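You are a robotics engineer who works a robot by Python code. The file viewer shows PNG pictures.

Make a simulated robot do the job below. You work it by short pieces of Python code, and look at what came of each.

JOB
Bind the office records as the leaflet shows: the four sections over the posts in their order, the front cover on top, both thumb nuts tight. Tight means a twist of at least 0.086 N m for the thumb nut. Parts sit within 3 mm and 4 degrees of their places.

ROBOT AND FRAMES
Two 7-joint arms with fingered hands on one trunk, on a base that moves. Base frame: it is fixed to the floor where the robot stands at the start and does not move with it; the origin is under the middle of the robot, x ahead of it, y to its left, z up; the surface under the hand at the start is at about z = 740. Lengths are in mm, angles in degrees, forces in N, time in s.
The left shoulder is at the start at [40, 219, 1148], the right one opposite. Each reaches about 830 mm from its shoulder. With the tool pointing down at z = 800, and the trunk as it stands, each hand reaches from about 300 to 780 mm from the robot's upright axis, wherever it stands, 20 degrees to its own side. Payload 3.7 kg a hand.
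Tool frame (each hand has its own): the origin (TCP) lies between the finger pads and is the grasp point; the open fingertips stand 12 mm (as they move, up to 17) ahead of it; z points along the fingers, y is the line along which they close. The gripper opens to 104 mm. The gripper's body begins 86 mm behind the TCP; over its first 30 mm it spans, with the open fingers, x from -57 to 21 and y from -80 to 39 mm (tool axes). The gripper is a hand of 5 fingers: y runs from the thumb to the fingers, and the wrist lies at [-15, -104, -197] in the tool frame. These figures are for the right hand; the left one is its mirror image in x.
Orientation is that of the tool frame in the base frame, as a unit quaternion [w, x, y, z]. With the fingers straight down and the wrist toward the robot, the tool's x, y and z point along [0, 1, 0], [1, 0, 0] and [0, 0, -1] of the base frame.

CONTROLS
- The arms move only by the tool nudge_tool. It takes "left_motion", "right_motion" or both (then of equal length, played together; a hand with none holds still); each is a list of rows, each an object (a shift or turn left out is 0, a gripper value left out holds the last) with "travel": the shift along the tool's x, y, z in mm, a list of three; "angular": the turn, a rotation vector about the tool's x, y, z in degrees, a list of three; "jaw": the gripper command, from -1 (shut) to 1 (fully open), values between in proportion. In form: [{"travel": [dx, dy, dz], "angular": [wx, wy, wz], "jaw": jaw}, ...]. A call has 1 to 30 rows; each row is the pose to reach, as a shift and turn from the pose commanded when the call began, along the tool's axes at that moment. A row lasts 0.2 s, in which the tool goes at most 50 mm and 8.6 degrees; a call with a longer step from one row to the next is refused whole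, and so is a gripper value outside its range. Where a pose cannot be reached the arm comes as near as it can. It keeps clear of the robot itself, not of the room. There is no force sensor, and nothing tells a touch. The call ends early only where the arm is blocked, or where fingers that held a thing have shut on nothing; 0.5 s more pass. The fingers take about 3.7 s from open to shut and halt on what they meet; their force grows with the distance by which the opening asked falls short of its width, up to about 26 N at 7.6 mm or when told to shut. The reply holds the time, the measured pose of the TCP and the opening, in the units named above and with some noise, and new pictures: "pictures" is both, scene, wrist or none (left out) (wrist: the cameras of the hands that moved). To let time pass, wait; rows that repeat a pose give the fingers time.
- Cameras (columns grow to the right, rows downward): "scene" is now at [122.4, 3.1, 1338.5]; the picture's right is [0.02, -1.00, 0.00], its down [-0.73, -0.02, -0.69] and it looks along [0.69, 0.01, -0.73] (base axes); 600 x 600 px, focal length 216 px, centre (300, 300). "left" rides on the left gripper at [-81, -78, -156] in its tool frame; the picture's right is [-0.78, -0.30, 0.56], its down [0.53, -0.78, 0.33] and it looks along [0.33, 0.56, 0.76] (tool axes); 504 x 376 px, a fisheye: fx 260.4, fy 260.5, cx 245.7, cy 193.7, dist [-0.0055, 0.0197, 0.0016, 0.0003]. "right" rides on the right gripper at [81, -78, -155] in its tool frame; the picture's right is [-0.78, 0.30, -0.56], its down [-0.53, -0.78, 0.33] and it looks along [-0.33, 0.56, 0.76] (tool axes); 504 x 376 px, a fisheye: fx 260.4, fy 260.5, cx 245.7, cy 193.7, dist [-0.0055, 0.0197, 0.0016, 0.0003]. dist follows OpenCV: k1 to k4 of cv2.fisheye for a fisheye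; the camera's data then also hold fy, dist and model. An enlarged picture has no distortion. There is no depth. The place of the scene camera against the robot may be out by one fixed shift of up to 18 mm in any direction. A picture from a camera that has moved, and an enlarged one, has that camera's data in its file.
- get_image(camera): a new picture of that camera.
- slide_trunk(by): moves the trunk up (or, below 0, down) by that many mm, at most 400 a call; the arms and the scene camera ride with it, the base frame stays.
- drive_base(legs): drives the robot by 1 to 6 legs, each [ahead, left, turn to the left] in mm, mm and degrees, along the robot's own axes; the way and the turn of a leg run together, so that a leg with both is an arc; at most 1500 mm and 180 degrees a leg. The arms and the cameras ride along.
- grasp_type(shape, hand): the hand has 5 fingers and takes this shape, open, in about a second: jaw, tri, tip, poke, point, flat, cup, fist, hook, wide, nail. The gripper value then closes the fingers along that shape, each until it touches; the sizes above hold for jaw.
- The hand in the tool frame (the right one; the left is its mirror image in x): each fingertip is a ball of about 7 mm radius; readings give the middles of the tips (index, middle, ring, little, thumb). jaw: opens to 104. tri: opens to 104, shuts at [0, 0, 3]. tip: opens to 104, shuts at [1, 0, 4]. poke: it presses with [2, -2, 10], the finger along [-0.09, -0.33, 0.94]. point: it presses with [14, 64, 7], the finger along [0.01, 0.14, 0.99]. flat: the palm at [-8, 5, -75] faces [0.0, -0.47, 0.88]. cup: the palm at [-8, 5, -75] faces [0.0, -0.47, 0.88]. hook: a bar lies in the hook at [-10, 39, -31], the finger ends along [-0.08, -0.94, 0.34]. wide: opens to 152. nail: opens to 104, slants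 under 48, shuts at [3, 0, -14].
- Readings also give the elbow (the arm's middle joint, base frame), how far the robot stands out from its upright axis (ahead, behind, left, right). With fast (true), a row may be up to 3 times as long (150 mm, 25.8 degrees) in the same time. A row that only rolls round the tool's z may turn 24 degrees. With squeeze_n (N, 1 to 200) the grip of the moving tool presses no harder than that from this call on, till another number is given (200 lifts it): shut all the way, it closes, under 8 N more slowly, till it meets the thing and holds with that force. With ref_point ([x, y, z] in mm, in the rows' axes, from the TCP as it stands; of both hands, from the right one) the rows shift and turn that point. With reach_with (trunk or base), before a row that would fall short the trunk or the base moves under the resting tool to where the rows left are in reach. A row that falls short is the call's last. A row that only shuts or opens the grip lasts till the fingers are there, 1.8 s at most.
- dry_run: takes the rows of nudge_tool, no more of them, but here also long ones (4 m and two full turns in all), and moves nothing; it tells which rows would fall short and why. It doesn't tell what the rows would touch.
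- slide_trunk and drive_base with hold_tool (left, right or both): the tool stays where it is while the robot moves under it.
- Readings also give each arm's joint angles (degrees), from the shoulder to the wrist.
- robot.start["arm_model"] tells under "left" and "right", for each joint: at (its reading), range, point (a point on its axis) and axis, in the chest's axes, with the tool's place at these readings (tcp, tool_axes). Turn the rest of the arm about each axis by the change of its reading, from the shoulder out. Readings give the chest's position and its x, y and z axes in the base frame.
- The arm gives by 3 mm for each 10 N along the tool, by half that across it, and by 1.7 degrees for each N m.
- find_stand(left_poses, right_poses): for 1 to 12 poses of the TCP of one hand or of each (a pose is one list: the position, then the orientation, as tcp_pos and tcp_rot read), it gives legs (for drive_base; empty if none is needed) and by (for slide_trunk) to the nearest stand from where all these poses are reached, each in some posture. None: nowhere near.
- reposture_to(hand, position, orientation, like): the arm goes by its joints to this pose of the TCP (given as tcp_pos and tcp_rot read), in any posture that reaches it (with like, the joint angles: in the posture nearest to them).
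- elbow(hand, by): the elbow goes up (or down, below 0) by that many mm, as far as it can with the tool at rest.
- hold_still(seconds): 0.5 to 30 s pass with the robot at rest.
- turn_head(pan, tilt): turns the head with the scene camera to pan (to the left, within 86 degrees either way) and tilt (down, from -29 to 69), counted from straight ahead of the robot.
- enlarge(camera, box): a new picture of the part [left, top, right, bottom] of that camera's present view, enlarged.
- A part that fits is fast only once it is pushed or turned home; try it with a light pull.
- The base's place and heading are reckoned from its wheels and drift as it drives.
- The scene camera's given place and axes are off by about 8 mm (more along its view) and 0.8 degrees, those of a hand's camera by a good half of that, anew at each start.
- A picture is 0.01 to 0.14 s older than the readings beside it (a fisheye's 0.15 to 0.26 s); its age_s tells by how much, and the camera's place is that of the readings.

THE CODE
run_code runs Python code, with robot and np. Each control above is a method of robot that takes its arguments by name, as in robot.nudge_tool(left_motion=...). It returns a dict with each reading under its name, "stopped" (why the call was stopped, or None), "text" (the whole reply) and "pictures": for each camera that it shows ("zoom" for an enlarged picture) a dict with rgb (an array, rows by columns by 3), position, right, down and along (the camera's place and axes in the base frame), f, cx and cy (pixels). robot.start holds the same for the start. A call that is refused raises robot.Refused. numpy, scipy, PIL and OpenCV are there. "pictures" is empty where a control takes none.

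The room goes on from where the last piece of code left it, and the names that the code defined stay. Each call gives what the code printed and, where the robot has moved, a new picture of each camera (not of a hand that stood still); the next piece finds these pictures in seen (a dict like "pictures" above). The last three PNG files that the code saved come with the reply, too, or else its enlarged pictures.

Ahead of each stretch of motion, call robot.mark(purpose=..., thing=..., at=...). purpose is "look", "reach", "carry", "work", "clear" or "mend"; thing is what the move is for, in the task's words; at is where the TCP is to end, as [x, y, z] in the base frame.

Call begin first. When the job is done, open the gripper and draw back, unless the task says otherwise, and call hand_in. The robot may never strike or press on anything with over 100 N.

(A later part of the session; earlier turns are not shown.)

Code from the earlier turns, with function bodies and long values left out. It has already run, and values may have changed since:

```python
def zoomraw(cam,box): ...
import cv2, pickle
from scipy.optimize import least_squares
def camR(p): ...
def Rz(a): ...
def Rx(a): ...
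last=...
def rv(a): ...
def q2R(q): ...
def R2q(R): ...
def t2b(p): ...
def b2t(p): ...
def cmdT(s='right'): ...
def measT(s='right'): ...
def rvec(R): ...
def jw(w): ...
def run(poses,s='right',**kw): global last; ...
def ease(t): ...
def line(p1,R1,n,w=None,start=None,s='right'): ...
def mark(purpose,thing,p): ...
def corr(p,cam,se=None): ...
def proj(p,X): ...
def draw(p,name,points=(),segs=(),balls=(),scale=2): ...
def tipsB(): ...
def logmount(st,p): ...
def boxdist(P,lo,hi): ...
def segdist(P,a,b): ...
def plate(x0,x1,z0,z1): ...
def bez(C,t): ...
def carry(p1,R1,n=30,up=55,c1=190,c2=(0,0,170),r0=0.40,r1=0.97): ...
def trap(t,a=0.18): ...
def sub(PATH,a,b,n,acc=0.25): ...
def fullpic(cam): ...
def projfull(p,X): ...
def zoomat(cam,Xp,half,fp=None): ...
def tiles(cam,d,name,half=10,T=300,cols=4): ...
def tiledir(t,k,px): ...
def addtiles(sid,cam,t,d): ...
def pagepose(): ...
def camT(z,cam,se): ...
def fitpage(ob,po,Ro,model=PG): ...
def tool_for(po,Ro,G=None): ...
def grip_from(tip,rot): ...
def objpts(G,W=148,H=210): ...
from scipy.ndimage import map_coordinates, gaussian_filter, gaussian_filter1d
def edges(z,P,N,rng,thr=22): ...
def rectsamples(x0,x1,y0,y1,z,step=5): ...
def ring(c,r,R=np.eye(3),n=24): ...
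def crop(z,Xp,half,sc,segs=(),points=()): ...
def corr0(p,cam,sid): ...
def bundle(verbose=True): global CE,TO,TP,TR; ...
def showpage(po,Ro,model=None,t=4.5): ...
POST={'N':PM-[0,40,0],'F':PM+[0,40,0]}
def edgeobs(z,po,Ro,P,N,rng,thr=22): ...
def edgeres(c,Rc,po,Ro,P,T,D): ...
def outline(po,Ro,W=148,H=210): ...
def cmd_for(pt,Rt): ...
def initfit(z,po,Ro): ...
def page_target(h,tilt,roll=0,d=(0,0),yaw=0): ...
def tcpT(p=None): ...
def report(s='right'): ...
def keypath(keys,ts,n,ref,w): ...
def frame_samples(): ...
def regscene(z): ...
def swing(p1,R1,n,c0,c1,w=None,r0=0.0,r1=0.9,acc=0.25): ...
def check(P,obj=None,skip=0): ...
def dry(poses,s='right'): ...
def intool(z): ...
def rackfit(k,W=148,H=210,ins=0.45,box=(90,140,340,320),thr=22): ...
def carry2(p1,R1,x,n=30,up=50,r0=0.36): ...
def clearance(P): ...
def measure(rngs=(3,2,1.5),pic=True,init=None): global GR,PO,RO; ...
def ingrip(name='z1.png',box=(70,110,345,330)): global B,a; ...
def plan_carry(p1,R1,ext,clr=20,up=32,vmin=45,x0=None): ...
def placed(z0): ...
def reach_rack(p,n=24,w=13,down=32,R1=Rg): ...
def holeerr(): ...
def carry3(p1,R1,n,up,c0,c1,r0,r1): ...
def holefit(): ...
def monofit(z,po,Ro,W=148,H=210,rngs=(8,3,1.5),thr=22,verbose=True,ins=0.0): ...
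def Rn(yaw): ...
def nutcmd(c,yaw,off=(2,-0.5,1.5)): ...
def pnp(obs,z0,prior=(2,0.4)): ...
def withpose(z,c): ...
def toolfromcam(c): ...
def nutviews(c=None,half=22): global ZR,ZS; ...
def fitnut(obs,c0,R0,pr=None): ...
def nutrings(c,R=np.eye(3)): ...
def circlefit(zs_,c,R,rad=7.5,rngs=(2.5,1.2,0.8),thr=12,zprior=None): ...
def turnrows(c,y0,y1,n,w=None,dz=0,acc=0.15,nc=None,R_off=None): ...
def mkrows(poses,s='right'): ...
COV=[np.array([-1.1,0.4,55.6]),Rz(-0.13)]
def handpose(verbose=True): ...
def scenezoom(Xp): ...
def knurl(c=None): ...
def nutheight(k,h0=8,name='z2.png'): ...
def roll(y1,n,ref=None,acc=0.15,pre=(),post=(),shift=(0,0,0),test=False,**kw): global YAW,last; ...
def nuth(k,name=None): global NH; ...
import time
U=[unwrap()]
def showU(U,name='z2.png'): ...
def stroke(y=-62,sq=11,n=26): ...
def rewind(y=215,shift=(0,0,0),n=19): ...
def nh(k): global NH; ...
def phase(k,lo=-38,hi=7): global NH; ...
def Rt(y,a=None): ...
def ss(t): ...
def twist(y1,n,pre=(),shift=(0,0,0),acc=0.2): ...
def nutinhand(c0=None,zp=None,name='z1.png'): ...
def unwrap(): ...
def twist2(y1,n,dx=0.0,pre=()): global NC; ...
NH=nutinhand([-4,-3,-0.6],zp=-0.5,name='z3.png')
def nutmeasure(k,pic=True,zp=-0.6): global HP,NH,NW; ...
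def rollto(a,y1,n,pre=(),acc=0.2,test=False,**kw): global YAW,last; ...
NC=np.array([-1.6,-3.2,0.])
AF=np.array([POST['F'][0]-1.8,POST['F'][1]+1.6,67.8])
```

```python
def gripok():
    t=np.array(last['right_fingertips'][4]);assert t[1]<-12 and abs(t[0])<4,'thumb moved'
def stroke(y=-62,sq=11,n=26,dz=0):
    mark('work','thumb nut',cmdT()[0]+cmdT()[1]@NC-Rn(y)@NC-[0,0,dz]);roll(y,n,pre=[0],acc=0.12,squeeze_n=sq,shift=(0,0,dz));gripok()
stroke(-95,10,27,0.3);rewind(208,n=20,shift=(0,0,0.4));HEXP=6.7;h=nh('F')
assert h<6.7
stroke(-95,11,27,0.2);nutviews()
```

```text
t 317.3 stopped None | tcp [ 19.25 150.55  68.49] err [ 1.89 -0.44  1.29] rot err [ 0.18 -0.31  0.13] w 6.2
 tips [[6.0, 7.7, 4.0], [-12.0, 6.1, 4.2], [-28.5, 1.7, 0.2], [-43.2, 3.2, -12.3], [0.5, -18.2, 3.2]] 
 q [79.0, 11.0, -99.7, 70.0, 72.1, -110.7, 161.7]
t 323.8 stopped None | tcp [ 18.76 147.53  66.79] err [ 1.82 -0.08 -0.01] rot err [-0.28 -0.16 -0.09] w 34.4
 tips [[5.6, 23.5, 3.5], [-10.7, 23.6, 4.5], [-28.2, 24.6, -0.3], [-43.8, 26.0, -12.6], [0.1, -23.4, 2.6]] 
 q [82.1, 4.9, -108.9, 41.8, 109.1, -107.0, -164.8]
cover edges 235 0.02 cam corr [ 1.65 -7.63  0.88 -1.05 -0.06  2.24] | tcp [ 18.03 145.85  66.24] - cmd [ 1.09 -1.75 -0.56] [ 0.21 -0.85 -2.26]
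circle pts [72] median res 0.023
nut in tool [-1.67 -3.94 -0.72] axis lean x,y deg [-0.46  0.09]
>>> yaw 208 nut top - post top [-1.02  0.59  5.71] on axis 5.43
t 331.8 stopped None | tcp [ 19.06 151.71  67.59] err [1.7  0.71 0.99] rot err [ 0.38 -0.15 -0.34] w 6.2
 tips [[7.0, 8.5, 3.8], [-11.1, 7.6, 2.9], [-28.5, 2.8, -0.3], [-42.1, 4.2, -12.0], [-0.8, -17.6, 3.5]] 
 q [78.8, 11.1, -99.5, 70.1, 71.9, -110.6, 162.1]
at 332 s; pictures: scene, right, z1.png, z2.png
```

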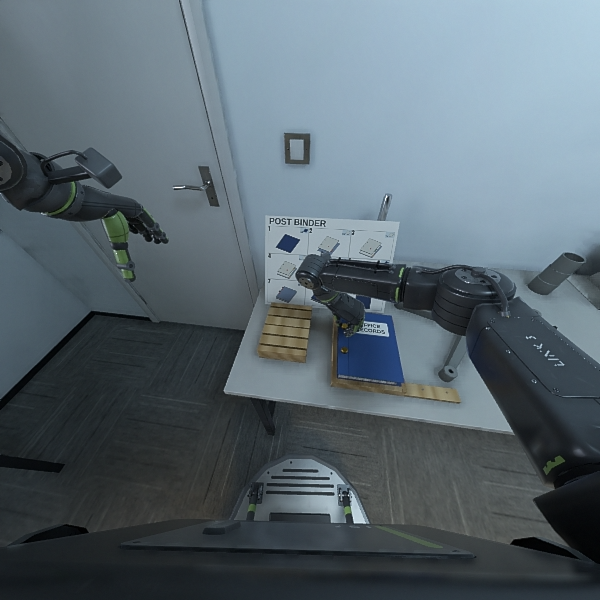

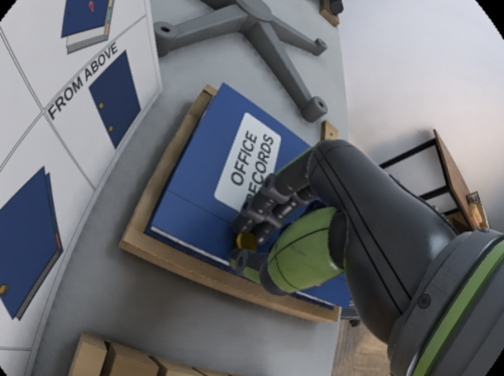

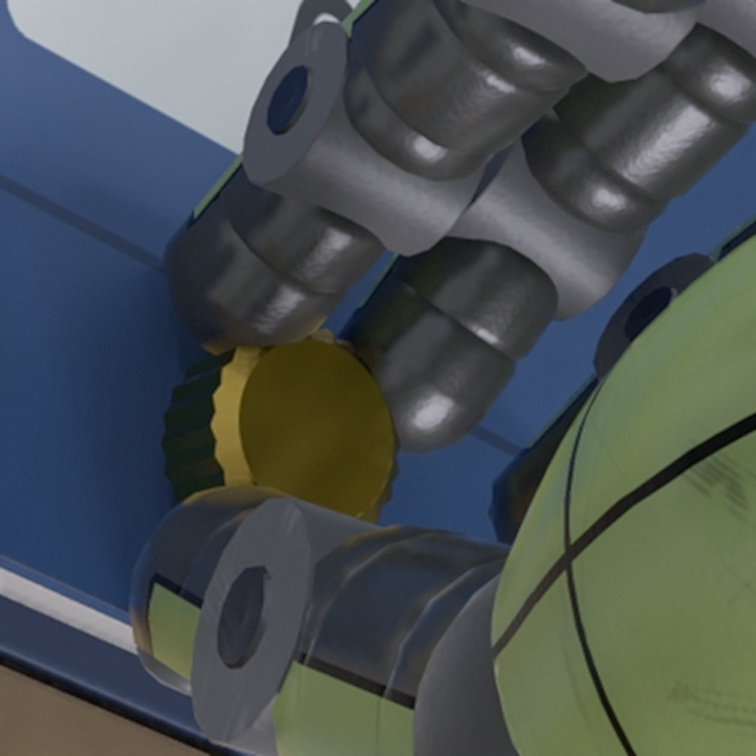

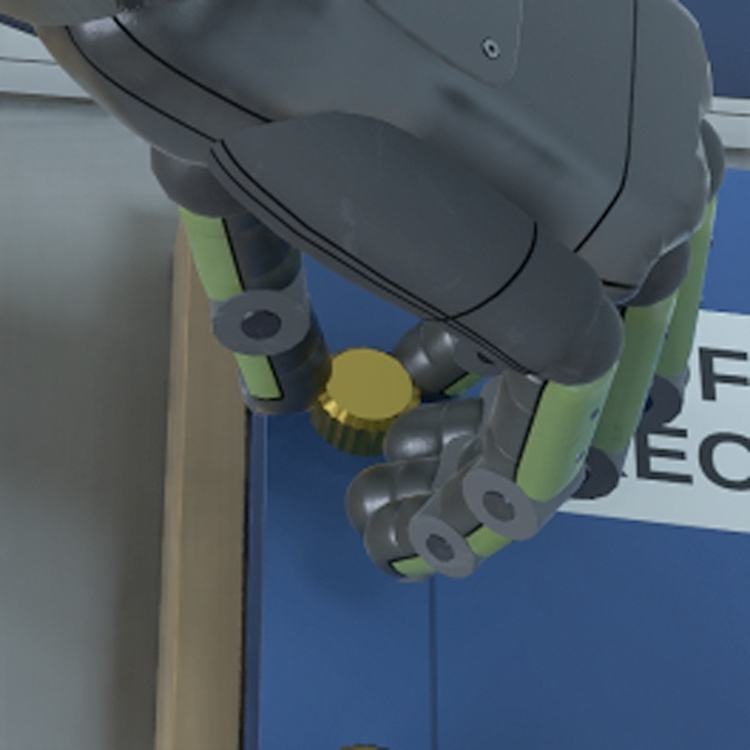

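```python
HEXP=6.0;pA=phase('F',-30,0)
rewind(208,n=20,shift=(0,0,-0.2));h=nh('F');pB=phase('F');nutviews()
```

```text
cover edges 193 0.09 cam corr [-0.42 -3.35 -0.39  0.61 -0.42 -0.81] | tcp [ 19.55 151.01  67.48] - cmd [2.2  0.01 0.88] [ 0.38 -0.14  0.78]
circle pts [63] median res 0.012
nut in tool [-3.09 -3.81  0.33] axis lean x,y deg [0.58 0.14]
>>> height 5.52 | knurl in hand 6.46, in room 10.68 (amp 1.14, res 0.10), hand angle -85.8
t 338.3 stopped None | tcp [ 17.69 147.39  67.49] err [ 0.75 -0.22  0.69] rot err [-0.36 -0.01  0.07] w 32.2
 tips [[6.3, 22.3, 3.8], [-10.8, 23.1, 4.1], [-27.9, 23.6, -0.5], [-41.8, 26.1, -11.6], [0.9, -23.8, 2.8]] 
 q [82.5, 5.1, -109.6, 42.4, 109.9, -106.7, -164.9]
cover edges 238 0.02 cam corr [ 3.43 -8.82  0.49 -1.33  0.27  3.12] | tcp [ 18.48 145.05  65.3 ] - cmd [ 1.54 -2.55 -1.5 ] [ 0.14 -0.97 -3.13]
circle pts [70] median res 0.026
nut in tool [-1.98 -4.78 -0.61] axis lean x,y deg [-0.74  0.19]
>>> yaw 208 nut top - post top [-1.16  0.48  4.64] on axis 4.62
cover edges 238 0.02 cam corr [ 3.41 -8.83  0.48 -1.32  0.26  3.12] | tcp [ 18.48 145.05  65.28] - cmd [ 1.53 -2.56 -1.52] [ 0.14 -0.98 -3.13]
circle pts [71] median res 0.028
nut in tool [-1.99 -4.77 -0.59] axis lean x,y deg [-0.77  0.18]
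>>> height 4.61 | knurl in hand 8.65, in room 13.78 (amp 1.10, res 0.09), hand angle -24.9
at 338 s; pictures: scene, right, z1.png, z2.png
```

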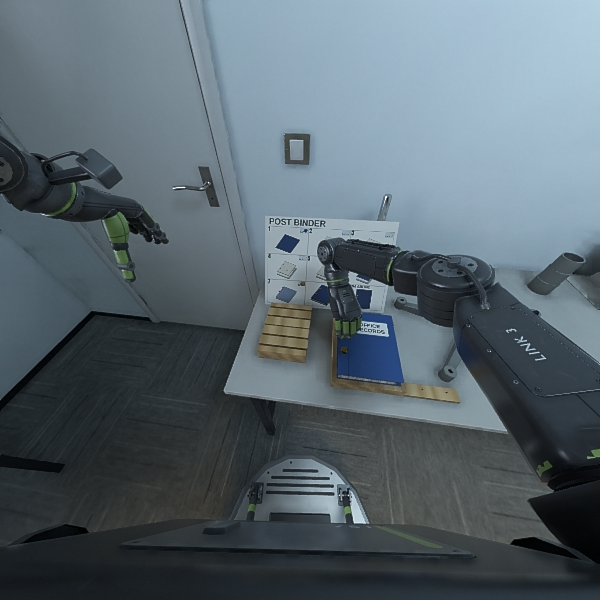

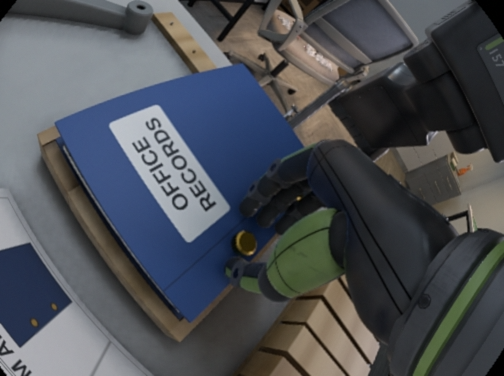

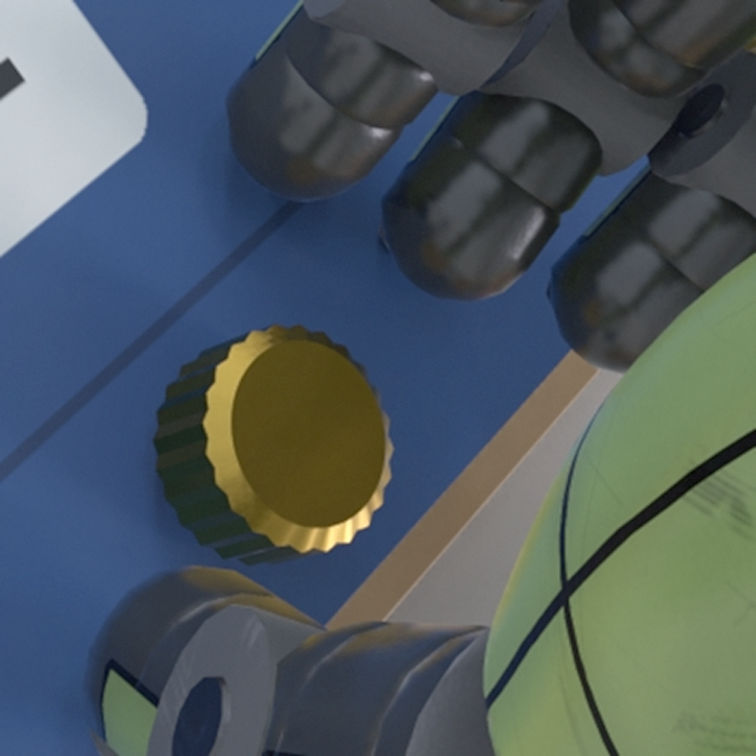

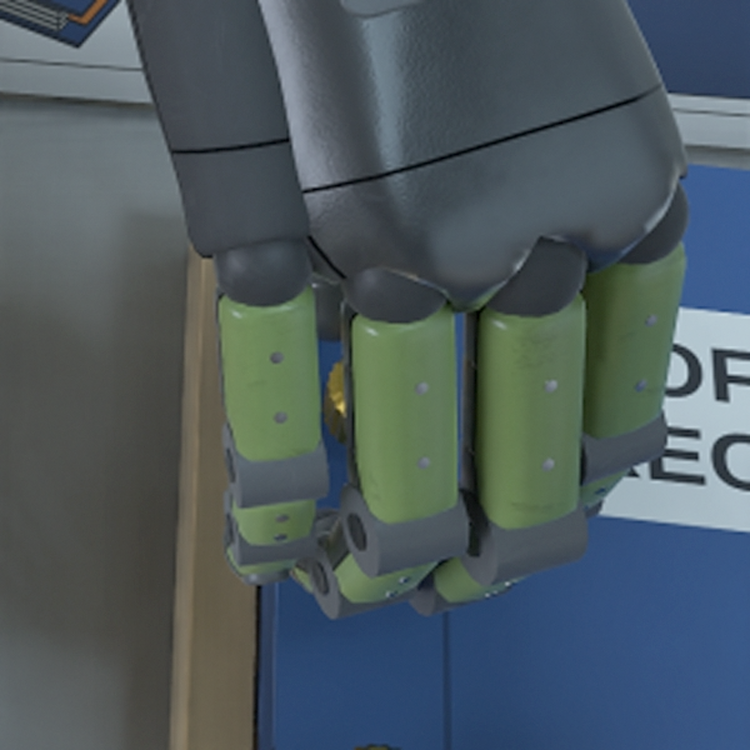

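```python
def handpose(verbose=True):
    "tool pose in the table frame from the cover's edges in the hand camera"
    zl=[zoomraw('right',b) for b in ([100,150,300,350],[200,176,400,376],[20,200,196,376],[60,20,260,220],[200,20,400,220])]
    z0=corr(zl[0],'right');c00,R00=z0['position'],camR(z0);pm=measT()[0]
    P,N,I=rectsamples(0.1,165.9,0.1,215.9,0,3);cl=COV[1].T@(c00-COV[0]);P[((cl-P)*N[:,0]).sum(1)>0,2]=-0.7
    fp=fullpic('right');mask=np.zeros((376,504),'uint8');cv2.fillPoly(mask,[np.array([(222,262),(230,215),(245,185),(275,150),(320,132),(360,142),(440,200),(504,225),(504,376),(370,376),(335,300),(270,308),(228,292)])],1)
    res=[]
    for dy in (0,-2.5,2.5):
      for rs in ((6,3,1.5),(3,2,1.5)):
        c0=pm+Rz(dy)@(c00-pm)+[0,-1.5,0];R0=Rz(dy)@R00;x=np.zeros(6)
        for rng in rs:
            c=(c0+x[:3],R0@rv(x[3:]));px=np.round(projfull(withpose(fp,c),P@COV[1].T+COV[0])).astype(int)
            ok=(px[:,0]>0)&(px[:,0]<504)&(px[:,1]>0)&(px[:,1]<376);ok[ok]=mask[px[ok,1],px[ok,0]]==0
            ob=[edgeobs(withpose(z,c),COV[0],COV[1],P[ok],N[ok],rng,25) for z in zl];o=[np.concatenate([b[j] for b in ob]) for j in range(3)]
            s=least_squares(lambda x:np.r_[edgeres(c0+x[:3],R0@rv(x[3:]),COV[0],COV[1],*o),np.repeat(x[3:]*0.15,20),x[:3]*0.02],x,loss='cauchy',f_scale=0.15 if rng<rs[0] else 1);x=s.x
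        res.append(((np.abs(s.fun[:len(o[0])])<0.12).sum(),(c0+x[:3],R0@rv(x[3:])),len(o[0])))
    n,c,m=max(res,key=lambda r:r[0]);pT,RT=toolfromcam(c)
    if verbose: print('cover edges',n,'of',m,'| tcp',pT,'- cmd',pT-cmdT()[0],rvec(RT@cmdT()[1].T))
    return c,pT,RT
pB=phase('F')
HEXP=5.8;stroke(35,12,18);pC=phase('F',-30,0);nutviews();showU(U[-2:],'z3.png')
```

```text
cover edges 254 of 257 | tcp [ 19.39 145.46  67.51] - cmd [ 2.45 -2.15  0.71] [-0.18  0.29 -3.34]
circle pts [69] median res 0.005
nut in tool [-2.38 -4.42  0.14] axis lean x,y deg [-0.34 -0.23]
>>> height 5.92 | knurl in hand 8.74, in room 14.08 (amp 1.11, res 0.10), hand angle -24.7
t 343.8 stopped None | tcp [ 11.79 150.97  67.69] err [ 0.91 -0.42  0.89] rot err [-0.1  -0.45  0.37] w 8.8
 tips [[5.3, 8.5, 3.5], [-10.7, 8.2, 3.5], [-27.9, 2.0, 0.1], [-43.3, 4.2, -12.3], [-1.1, -17.6, 2.7]] 
 q [88.6, 41.9, -115.3, 105.4, 46.7, -39.6, 59.0]
cover edges 103 of 128 | tcp [ 12.23 150.64  70.35] - cmd [ 1.35 -0.74  3.55] [-0.33  1.36  0.57]
circle pts [67] median res 0.024
nut in tool [-3.71 -2.53  2.69] axis lean x,y deg [ 1.64 -0.51]
>>> height 10.17 | knurl in hand 12.18, in room 6.60 (amp 1.06, res 0.15), hand angle 144.4
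at 344 s; pictures: scene, right, z1.png, z2.png, z3.png
```

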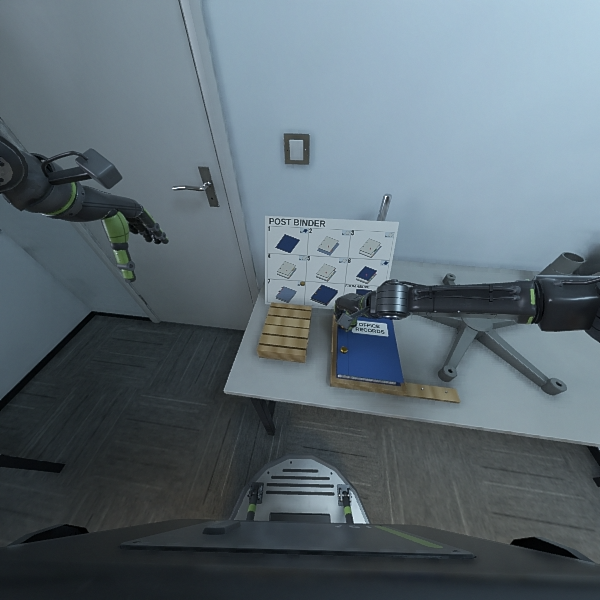

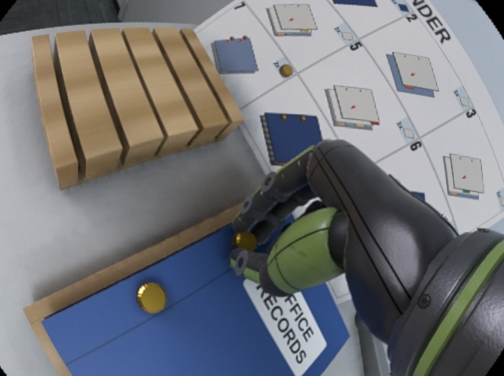

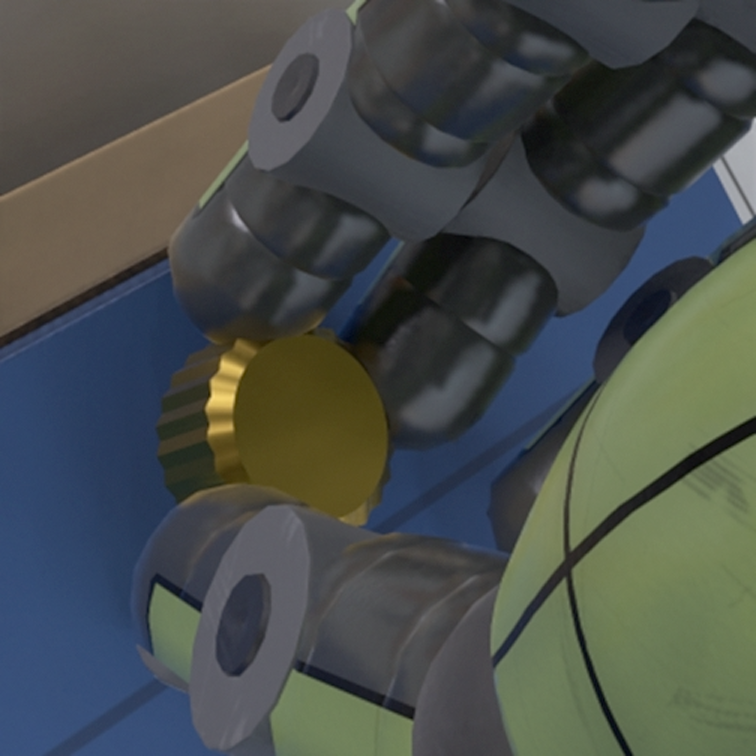

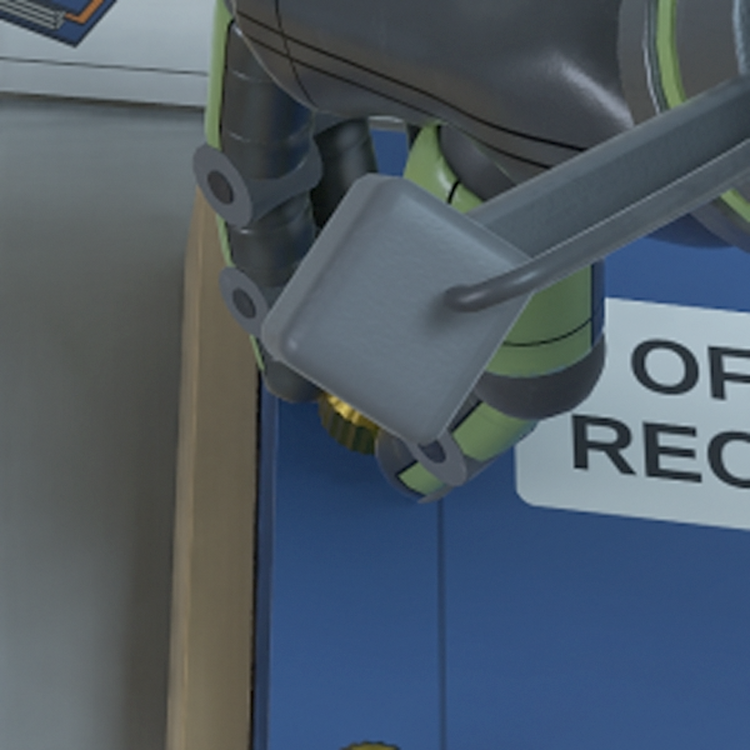

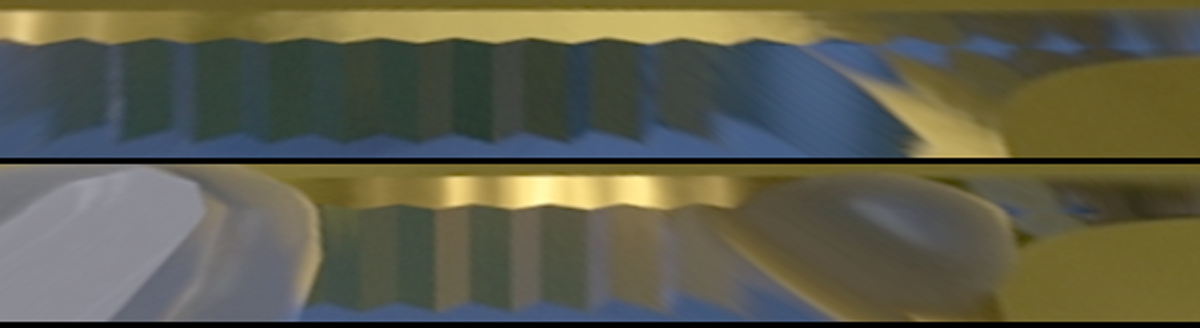

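```python
def phase(k,lo=-38,hi=7):
    "knurl angle in the table frame, modulo 15 degrees, clockwise positive"
    global NH
    time.sleep(0.3);robot.get_image(camera='right')
    c,pT,RT=handpose();zp=measT()[0][2]-0.3-POST[k][2]-HEXP;NH=nutinhand([-2.5,-3.4,zp],zp=zp,name=None)
    u=unwrap();U.append(u);t=np.arange(-180,180,0.5);m=(t>=lo)&(t<hi)
    r=u[10:32,m,0];top=r[2:5].mean(0);bot=r[-5:].mean(0);e=np.clip((r-bot)/(top-bot),0,1)[4:-4].sum(0)
    A=np.c_[np.cos(np.radians(24*t[m])),np.sin(np.radians(24*t[m])),np.ones(m.sum()),t[m],t[m]**2];x=np.linalg.lstsq(A,e,rcond=None)[0]
    ph=np.degrees(np.arctan2(x[1],x[0]))/24;hy=-np.degrees(np.arctan2(RT[1,0],RT[0,0]))
    print('>>> knurl in hand %.2f, in room %.2f (amp %.2f, res %.2f), hand angle %.1f'%(ph%15,(ph+hy)%15,np.hypot(*x[:2]),np.std(A@x-e),hy));return (ph+hy)%15
pC=phase('F',-30,0)
mark('work','thumb nut',cmdT()[0]+cmdT()[1]@NC-Rn(12)@NC);roll(12,4,acc=0.2);pD=phase('F',-30,0);nutviews();showU(U[-2:],'z3.png')
```

```text
cover edges 102 of 129 | tcp [ 12.22 150.64  70.32] - cmd [ 1.34 -0.75  3.52] [-0.33  1.35  0.57]
circle pts [66] median res 0.005
nut in tool [-2.56 -3.67  0.51] axis lean x,y deg [ 0.26 -0.24]
>>> knurl in hand 12.49, in room 6.91 (amp 1.04, res 0.13), hand angle 144.4
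t 345.0 stopped None | tcp [ 12.86 151.11  67.79] err [ 1.07 -1.37  0.99] rot err [0.   0.   0.21] w 6.7
 tips [[5.3, 8.5, 3.5], [-11.8, 8.8, 4.2], [-27.9, 2.0, 0.1], [-43.3, 4.2, -12.3], [-1.1, -17.6, 2.7]] 
 q [83.6, 38.8, -109.4, 107.9, 37.6, -59.8, 84.3]
cover edges 65 of 102 | tcp [ 12.55 149.43  67.2 ] - cmd [ 0.76 -3.05  0.4 ] [-0.35  0.06  3.35]
circle pts [63] median res 0.009
nut in tool [-2.45 -3.59  0.54] axis lean x,y deg [ 0.12 -0.17]
>>> knurl in hand 8.47, in room 8.13 (amp 1.15, res 0.10), hand angle 164.7
at 345 s; pictures: scene, right, z1.png, z2.png, z3.png
```

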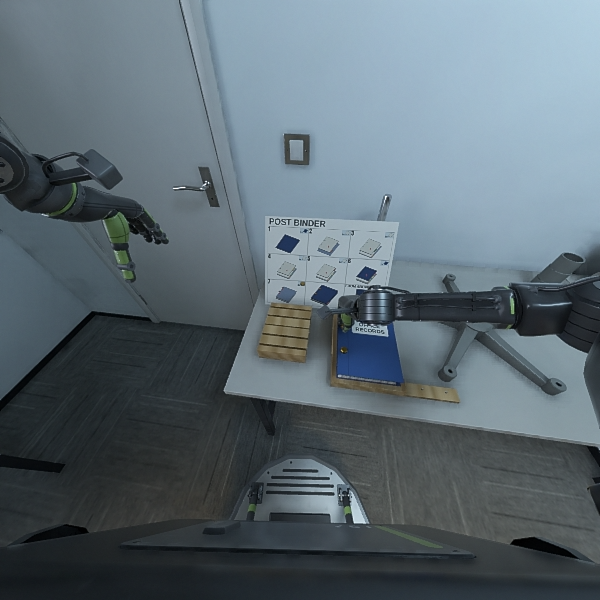

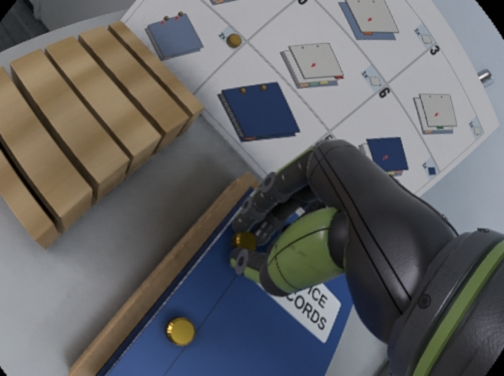

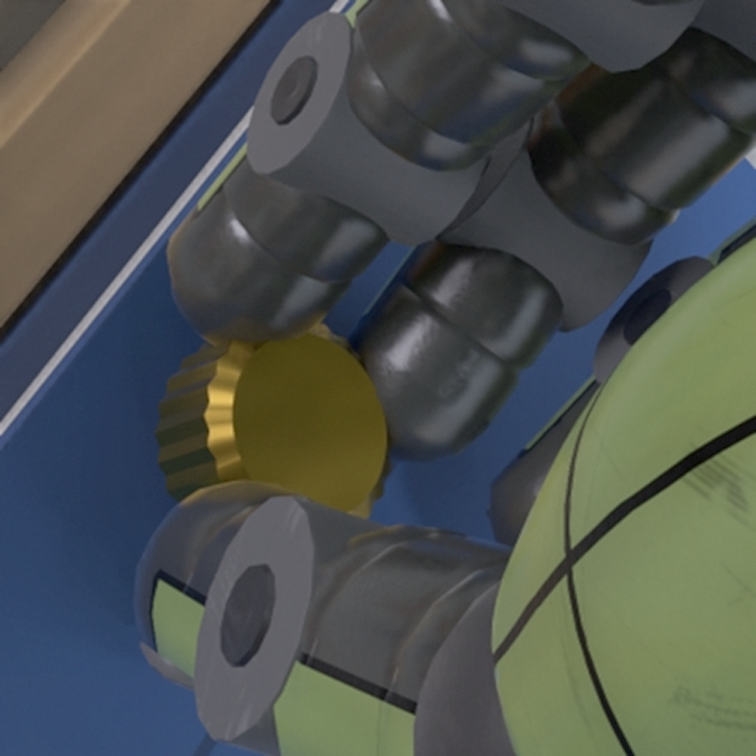

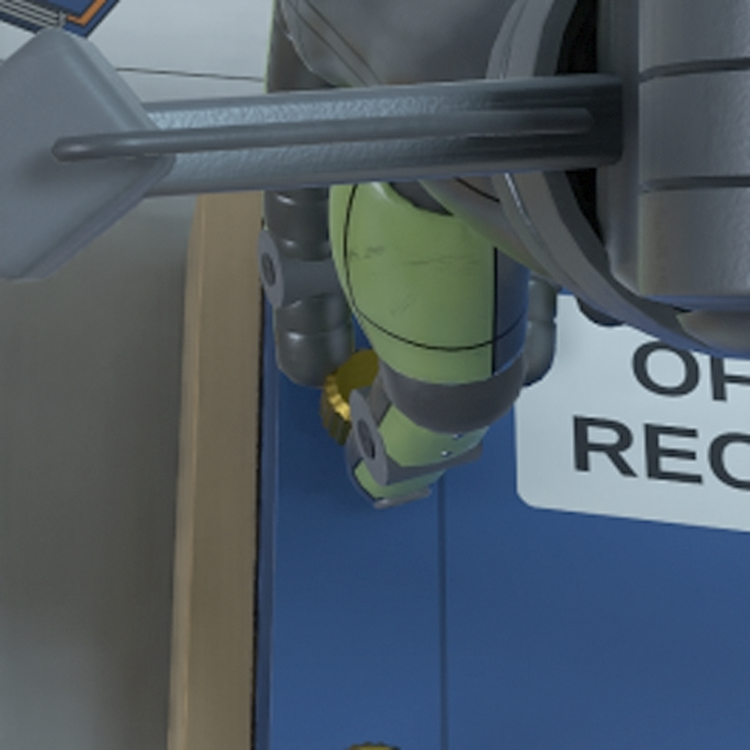

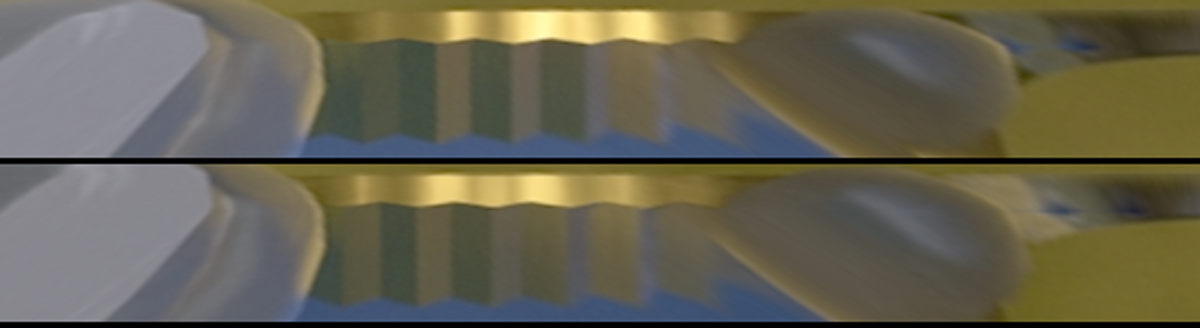

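```python
def handangle():
    pm,Rm=measT();c0=NH[0]+Rm.T@(POST['N']-POST['F']);z=intool(zoomat('right',POST['N']+[0,0,4],30))
    best=None
    for dy in (0,-1.5,1.5,-3,3):
        ci=NH[0]+Rz(dy)@(c0-NH[0]);px=proj(z,ci)[0]
        t=np.linspace(0,2*np.pi,72,endpoint=False);q=proj(z,ci+np.c_[7*np.cos(t),7*np.sin(t),0*t]);v=np.stack([map_coordinates(z['rgb'][...,j].astype(float),[q[:,1],q[:,0]],order=1) for j in range(3)],1);sc=v.std(0).sum()
        if best is None or sc<best[0]: best=(sc,ci)
    c,R=circlefit([z],best[1],Rx(180),zprior=c0[2]);d=c-NH[0];Rq=Rm@d
    ang=-np.degrees(np.arctan2(Rm[1,0],Rm[0,0]))+np.degrees(np.arctan2(Rq[0],-Rq[1]));print('nut1 - nut2',Rq,'hand angle %.2f'%ang)
    draw(z,'z4.png',segs=ring(c,7.5,R),scale=1);return ang
handangle()
```

```text
circle pts [72] median res 0.005
nut1 - nut2 [ -4.94 -79.94   0.17] hand angle 164.25
at 345 s; pictures: z4.png
```

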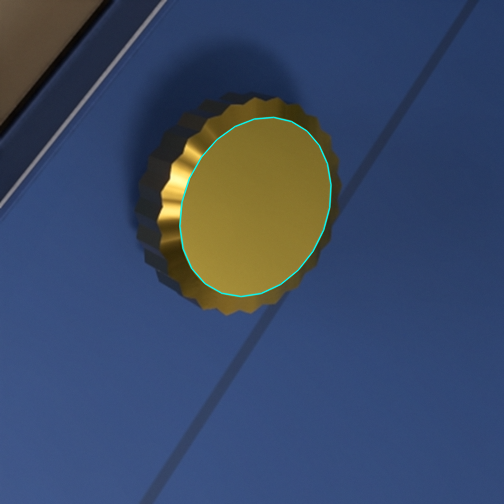

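```python
mark('work','thumb nut',cmdT()[0]+cmdT()[1]@NC-Rn(-12)@NC);roll(-12,5,acc=0.3,pre=[0],squeeze_n=17)
pE=phase('F',-30,0);handangle();nutviews();showU(U[-3:],'z3.png')
```

```text
t 346.6 stopped None | tcp [ 11.08 154.92  70.79] err [-2.05  1.78  3.99] rot err [0.46 0.23 0.13] w 1.4
 tips [[6.5, 3.7, 4.0], [-12.0, 7.1, 5.8], [-27.2, 0.2, 0.0], [-43.3, 2.3, -12.4], [7.3, -7.8, 1.4]] 
 q [81.1, 32.3, -105.3, 105.8, 38.6, -79.1, 104.6]
cover edges 112 of 158 | tcp [ 12.53 156.47  69.44] - cmd [-0.6   3.32  2.64] [0.34 0.15 0.41]
circle pts [38] median res 0.019
nut in tool [-1.33 -4.05  3.44] axis lean x,y deg [14.27  6.53]
>>> knurl in hand 8.67, in room 5.25 (amp 2.38, res 2.19), hand angle -168.4
circle pts [72] median res 0.014
nut1 - nut2 [  3.6  -82.94  -0.52] hand angle -165.65
at 347 s; pictures: scene, right, z1.png, z2.png, z3.png
```

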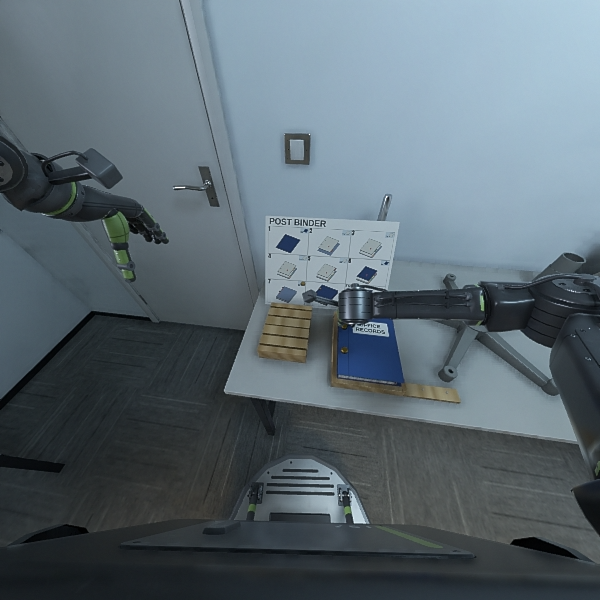

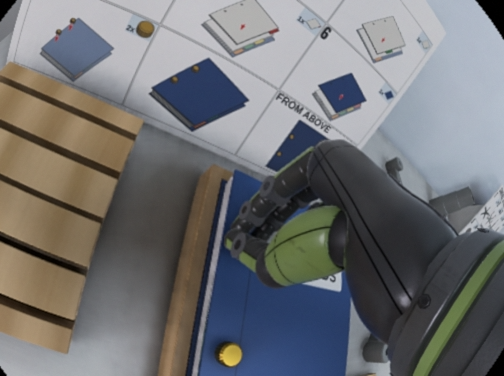

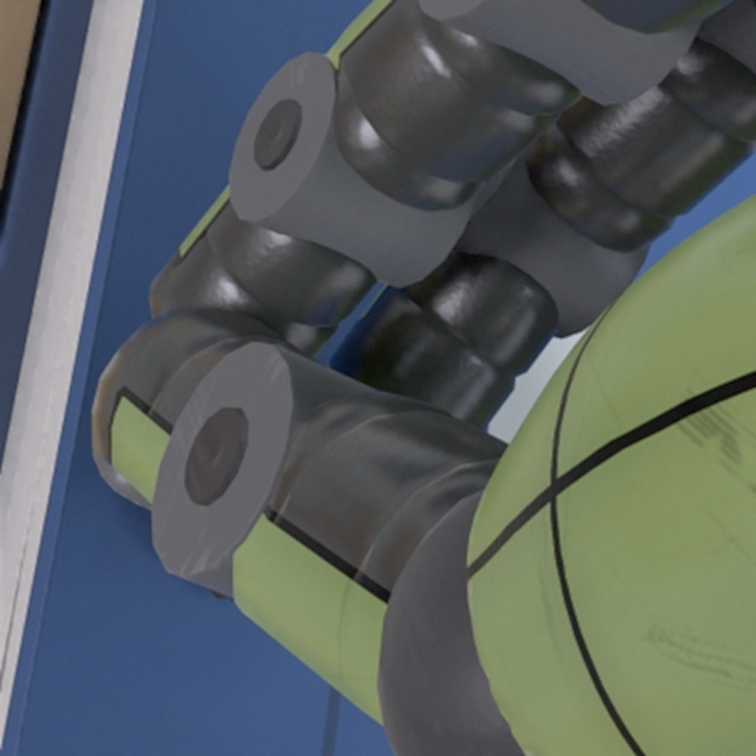

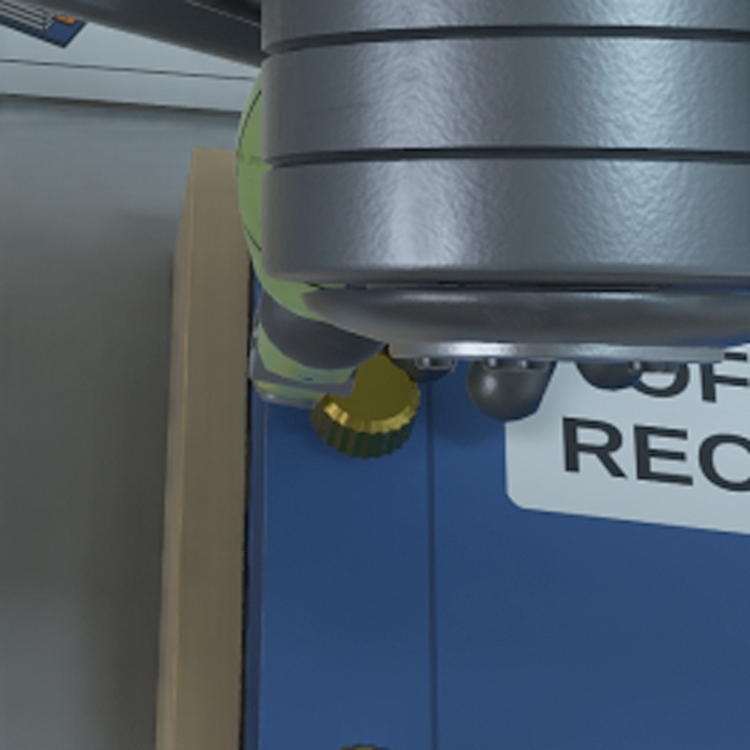

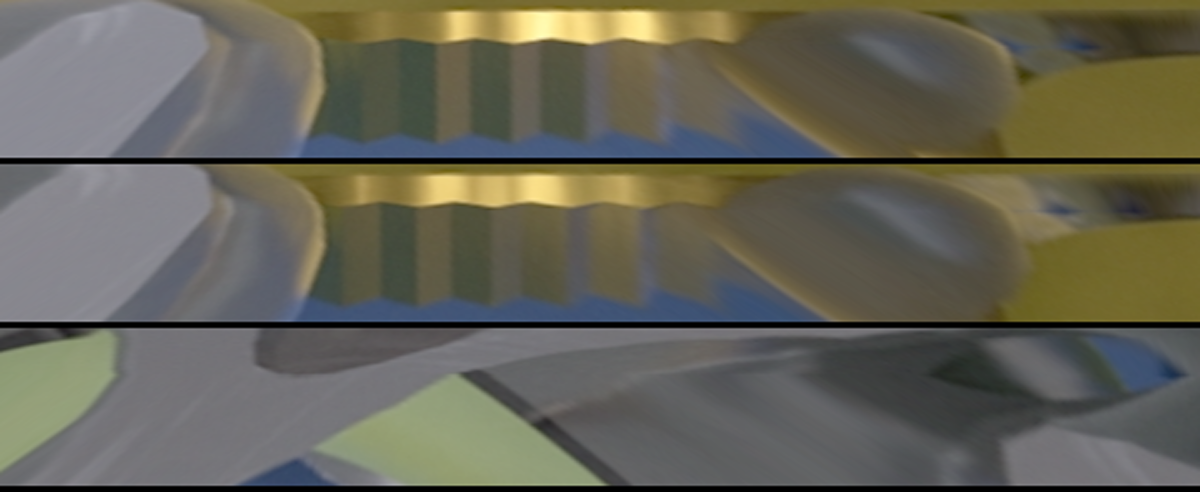

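```python
TILT=-4;NC=np.array([-1.6,-3.2,0.])
pc,Rc=cmdT();a0=pc+Rc@NC;a1=np.r_[a0[:2],67.0];P=[]
ups=[3.5,7.5,9.5,10,10,10,9.5,8.5,6.5,4,1.5,0]
for i,u in enumerate(ups):
    t=ss(i/10);R=Rt(-12+(32+12)*t,TILT*t);a=a0+(a1-a0)*t+[0,0,u]
    P.append((a-R@NC,R,None if i<1 else 33))
check(P);mark('mend','thumb nut',P[-1][0]);run(P);YAW=32
pF=phase('F');handangle();nutviews()
```

```text
hand tr4 tr8 tr10 tr10 tr10 tr10 tr9 tr8 tr6 tr3 tr1 tr0
max step [4.01 6.54] top 77.0
t 349.3 stopped None | tcp [ 14.06 150.4   69.19] err [ 3.08 -1.14  1.97] rot err [ 0.41 -0.26  0.35] w 33.5
 tips [[6.0, 22.4, 3.3], [-11.0, 24.5, 4.2], [-28.2, 23.9, 0.4], [-43.6, 26.2, -11.9], [-0.1, -23.7, 2.5]] 
 q [85.4, 44.0, -113.0, 108.3, 35.8, -41.7, 67.8]
cover edges 57 of 117 | tcp [ 13.96 152.98  74.46] - cmd [2.98 1.44 7.24] [-0.17  2.04 -0.32]
circle pts [70] median res 0.003
nut in tool [-0.82 -4.66  1.78] axis lean x,y deg [-0.38  3.68]
>>> knurl in hand 13.21, in room 11.52 (amp 1.05, res 0.11), hand angle 148.3
circle pts [64] median res 0.003
nut1 - nut2 [  0.26 -80.1   -0.07] hand angle 147.84
at 349 s; pictures: scene, right, z4.png, z1.png, z2.png
```

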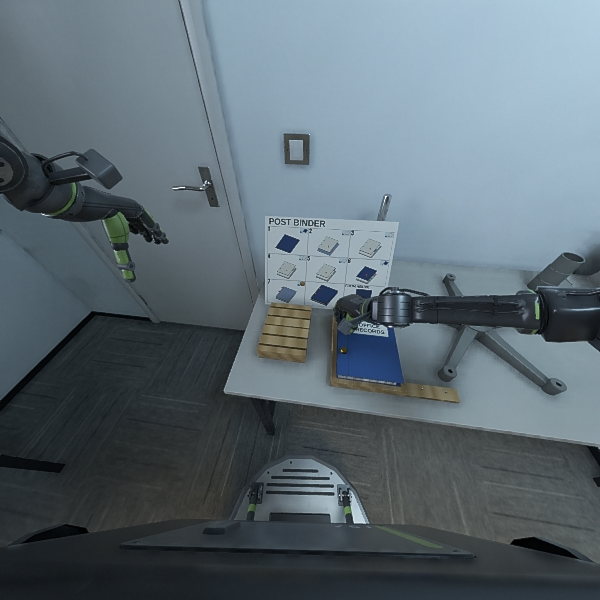

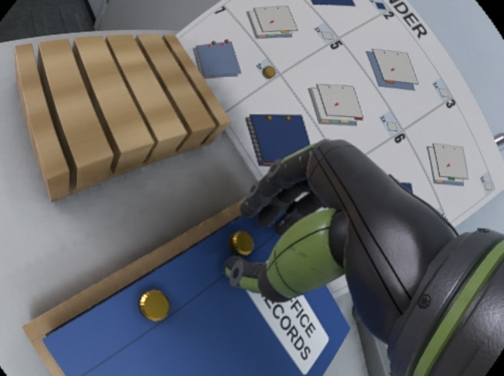

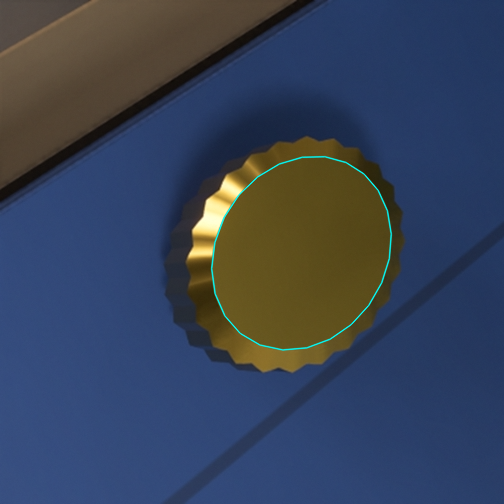

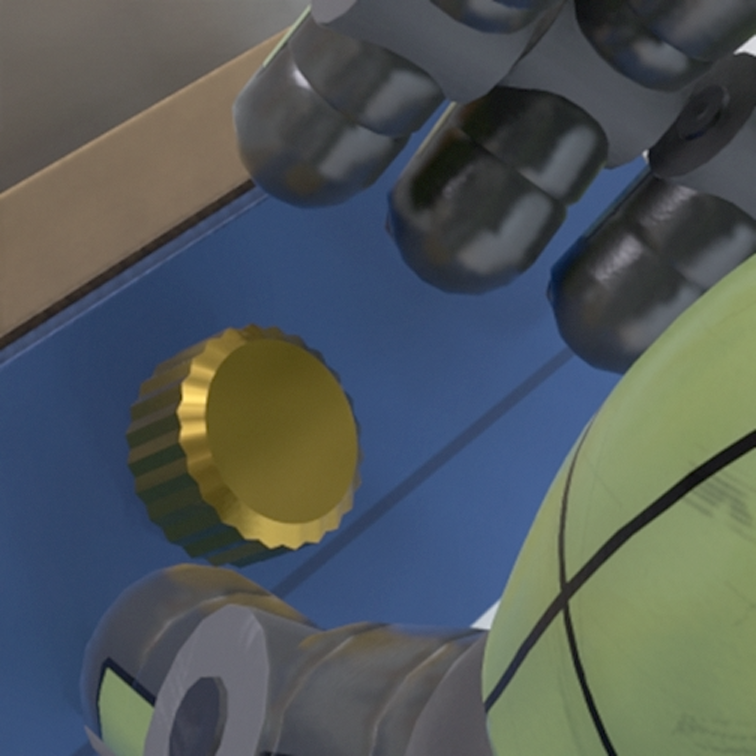

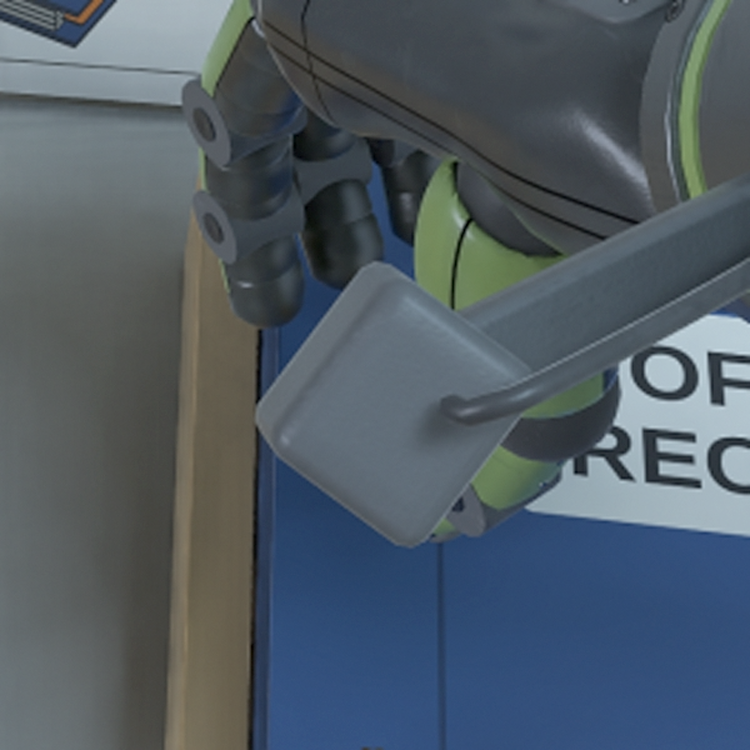

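```python
def ph2(lo=-30,hi=0):
    global NH
    robot.get_image(camera='right');zp=measT()[0][2]-0.3-POST['F'][2]-HEXP;NH=nutinhand([-2.0,-3.6,zp],zp=zp,name=None)
    u=unwrap();U.append(u);t=np.arange(-180,180,0.5);m=(t>=lo)&(t<hi)
    r=u[10:32,m,0];top=r[2:5].mean(0);bot=r[-5:].mean(0);e=np.clip((r-bot)/(top-bot),0,1)[4:-4].sum(0)
    A=np.c_[np.cos(np.radians(24*t[m])),np.sin(np.radians(24*t[m])),np.ones(m.sum()),t[m],t[m]**2];x=np.linalg.lstsq(A,e,rcond=None)[0]
    ph=np.degrees(np.arctan2(x[1],x[0]))/24;hy=handangle();print('>>> knurl in hand %.2f, in room %.2f (amp %.2f, res %.2f)'%(ph%15,(ph+hy)%15,np.hypot(*x[:2]),np.std(A@x-e)));return (ph+hy)%15
pc,Rc=cmdT();d=Rc@[1.1,-1.2,0];d[2]=-1.8
mark('work','thumb nut',pc+d);run([(pc+d*0.6,Rc,None),(pc+d,Rc,None),(pc+d,Rc,0)],squeeze_n=20)
NC=np.array([-2.0,-3.4,0.]);pG=ph2();nutviews();showU(U[-2:],'z3.png')
```

```text
t 351.6 stopped None | tcp [ 13.49 148.14  68.19] err [ 2.81 -1.8   2.77] rot err [ 0.15 -0.31  0.2 ] w 5.9
 tips [[6.5, 7.0, 3.5], [-12.8, 9.1, 3.9], [-28.4, 2.5, 0.8], [-41.4, 4.5, -11.8], [-0.1, -13.6, 3.3]] 
 q [85.2, 43.9, -113.0, 108.5, 35.7, -41.9, 68.0]
circle pts [64] median res 0.011
nut in tool [-3.27 -2.64  0.72] axis lean x,y deg [0.07 3.55]
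circle pts [65] median res 0.012
nut1 - nut2 [ -0.02 -80.46   0.39] hand angle 147.79
>>> knurl in hand 13.23, in room 11.02 (amp 1.02, res 0.16)
at 352 s; pictures: scene, right, z1.png, z2.png, z3.png
```

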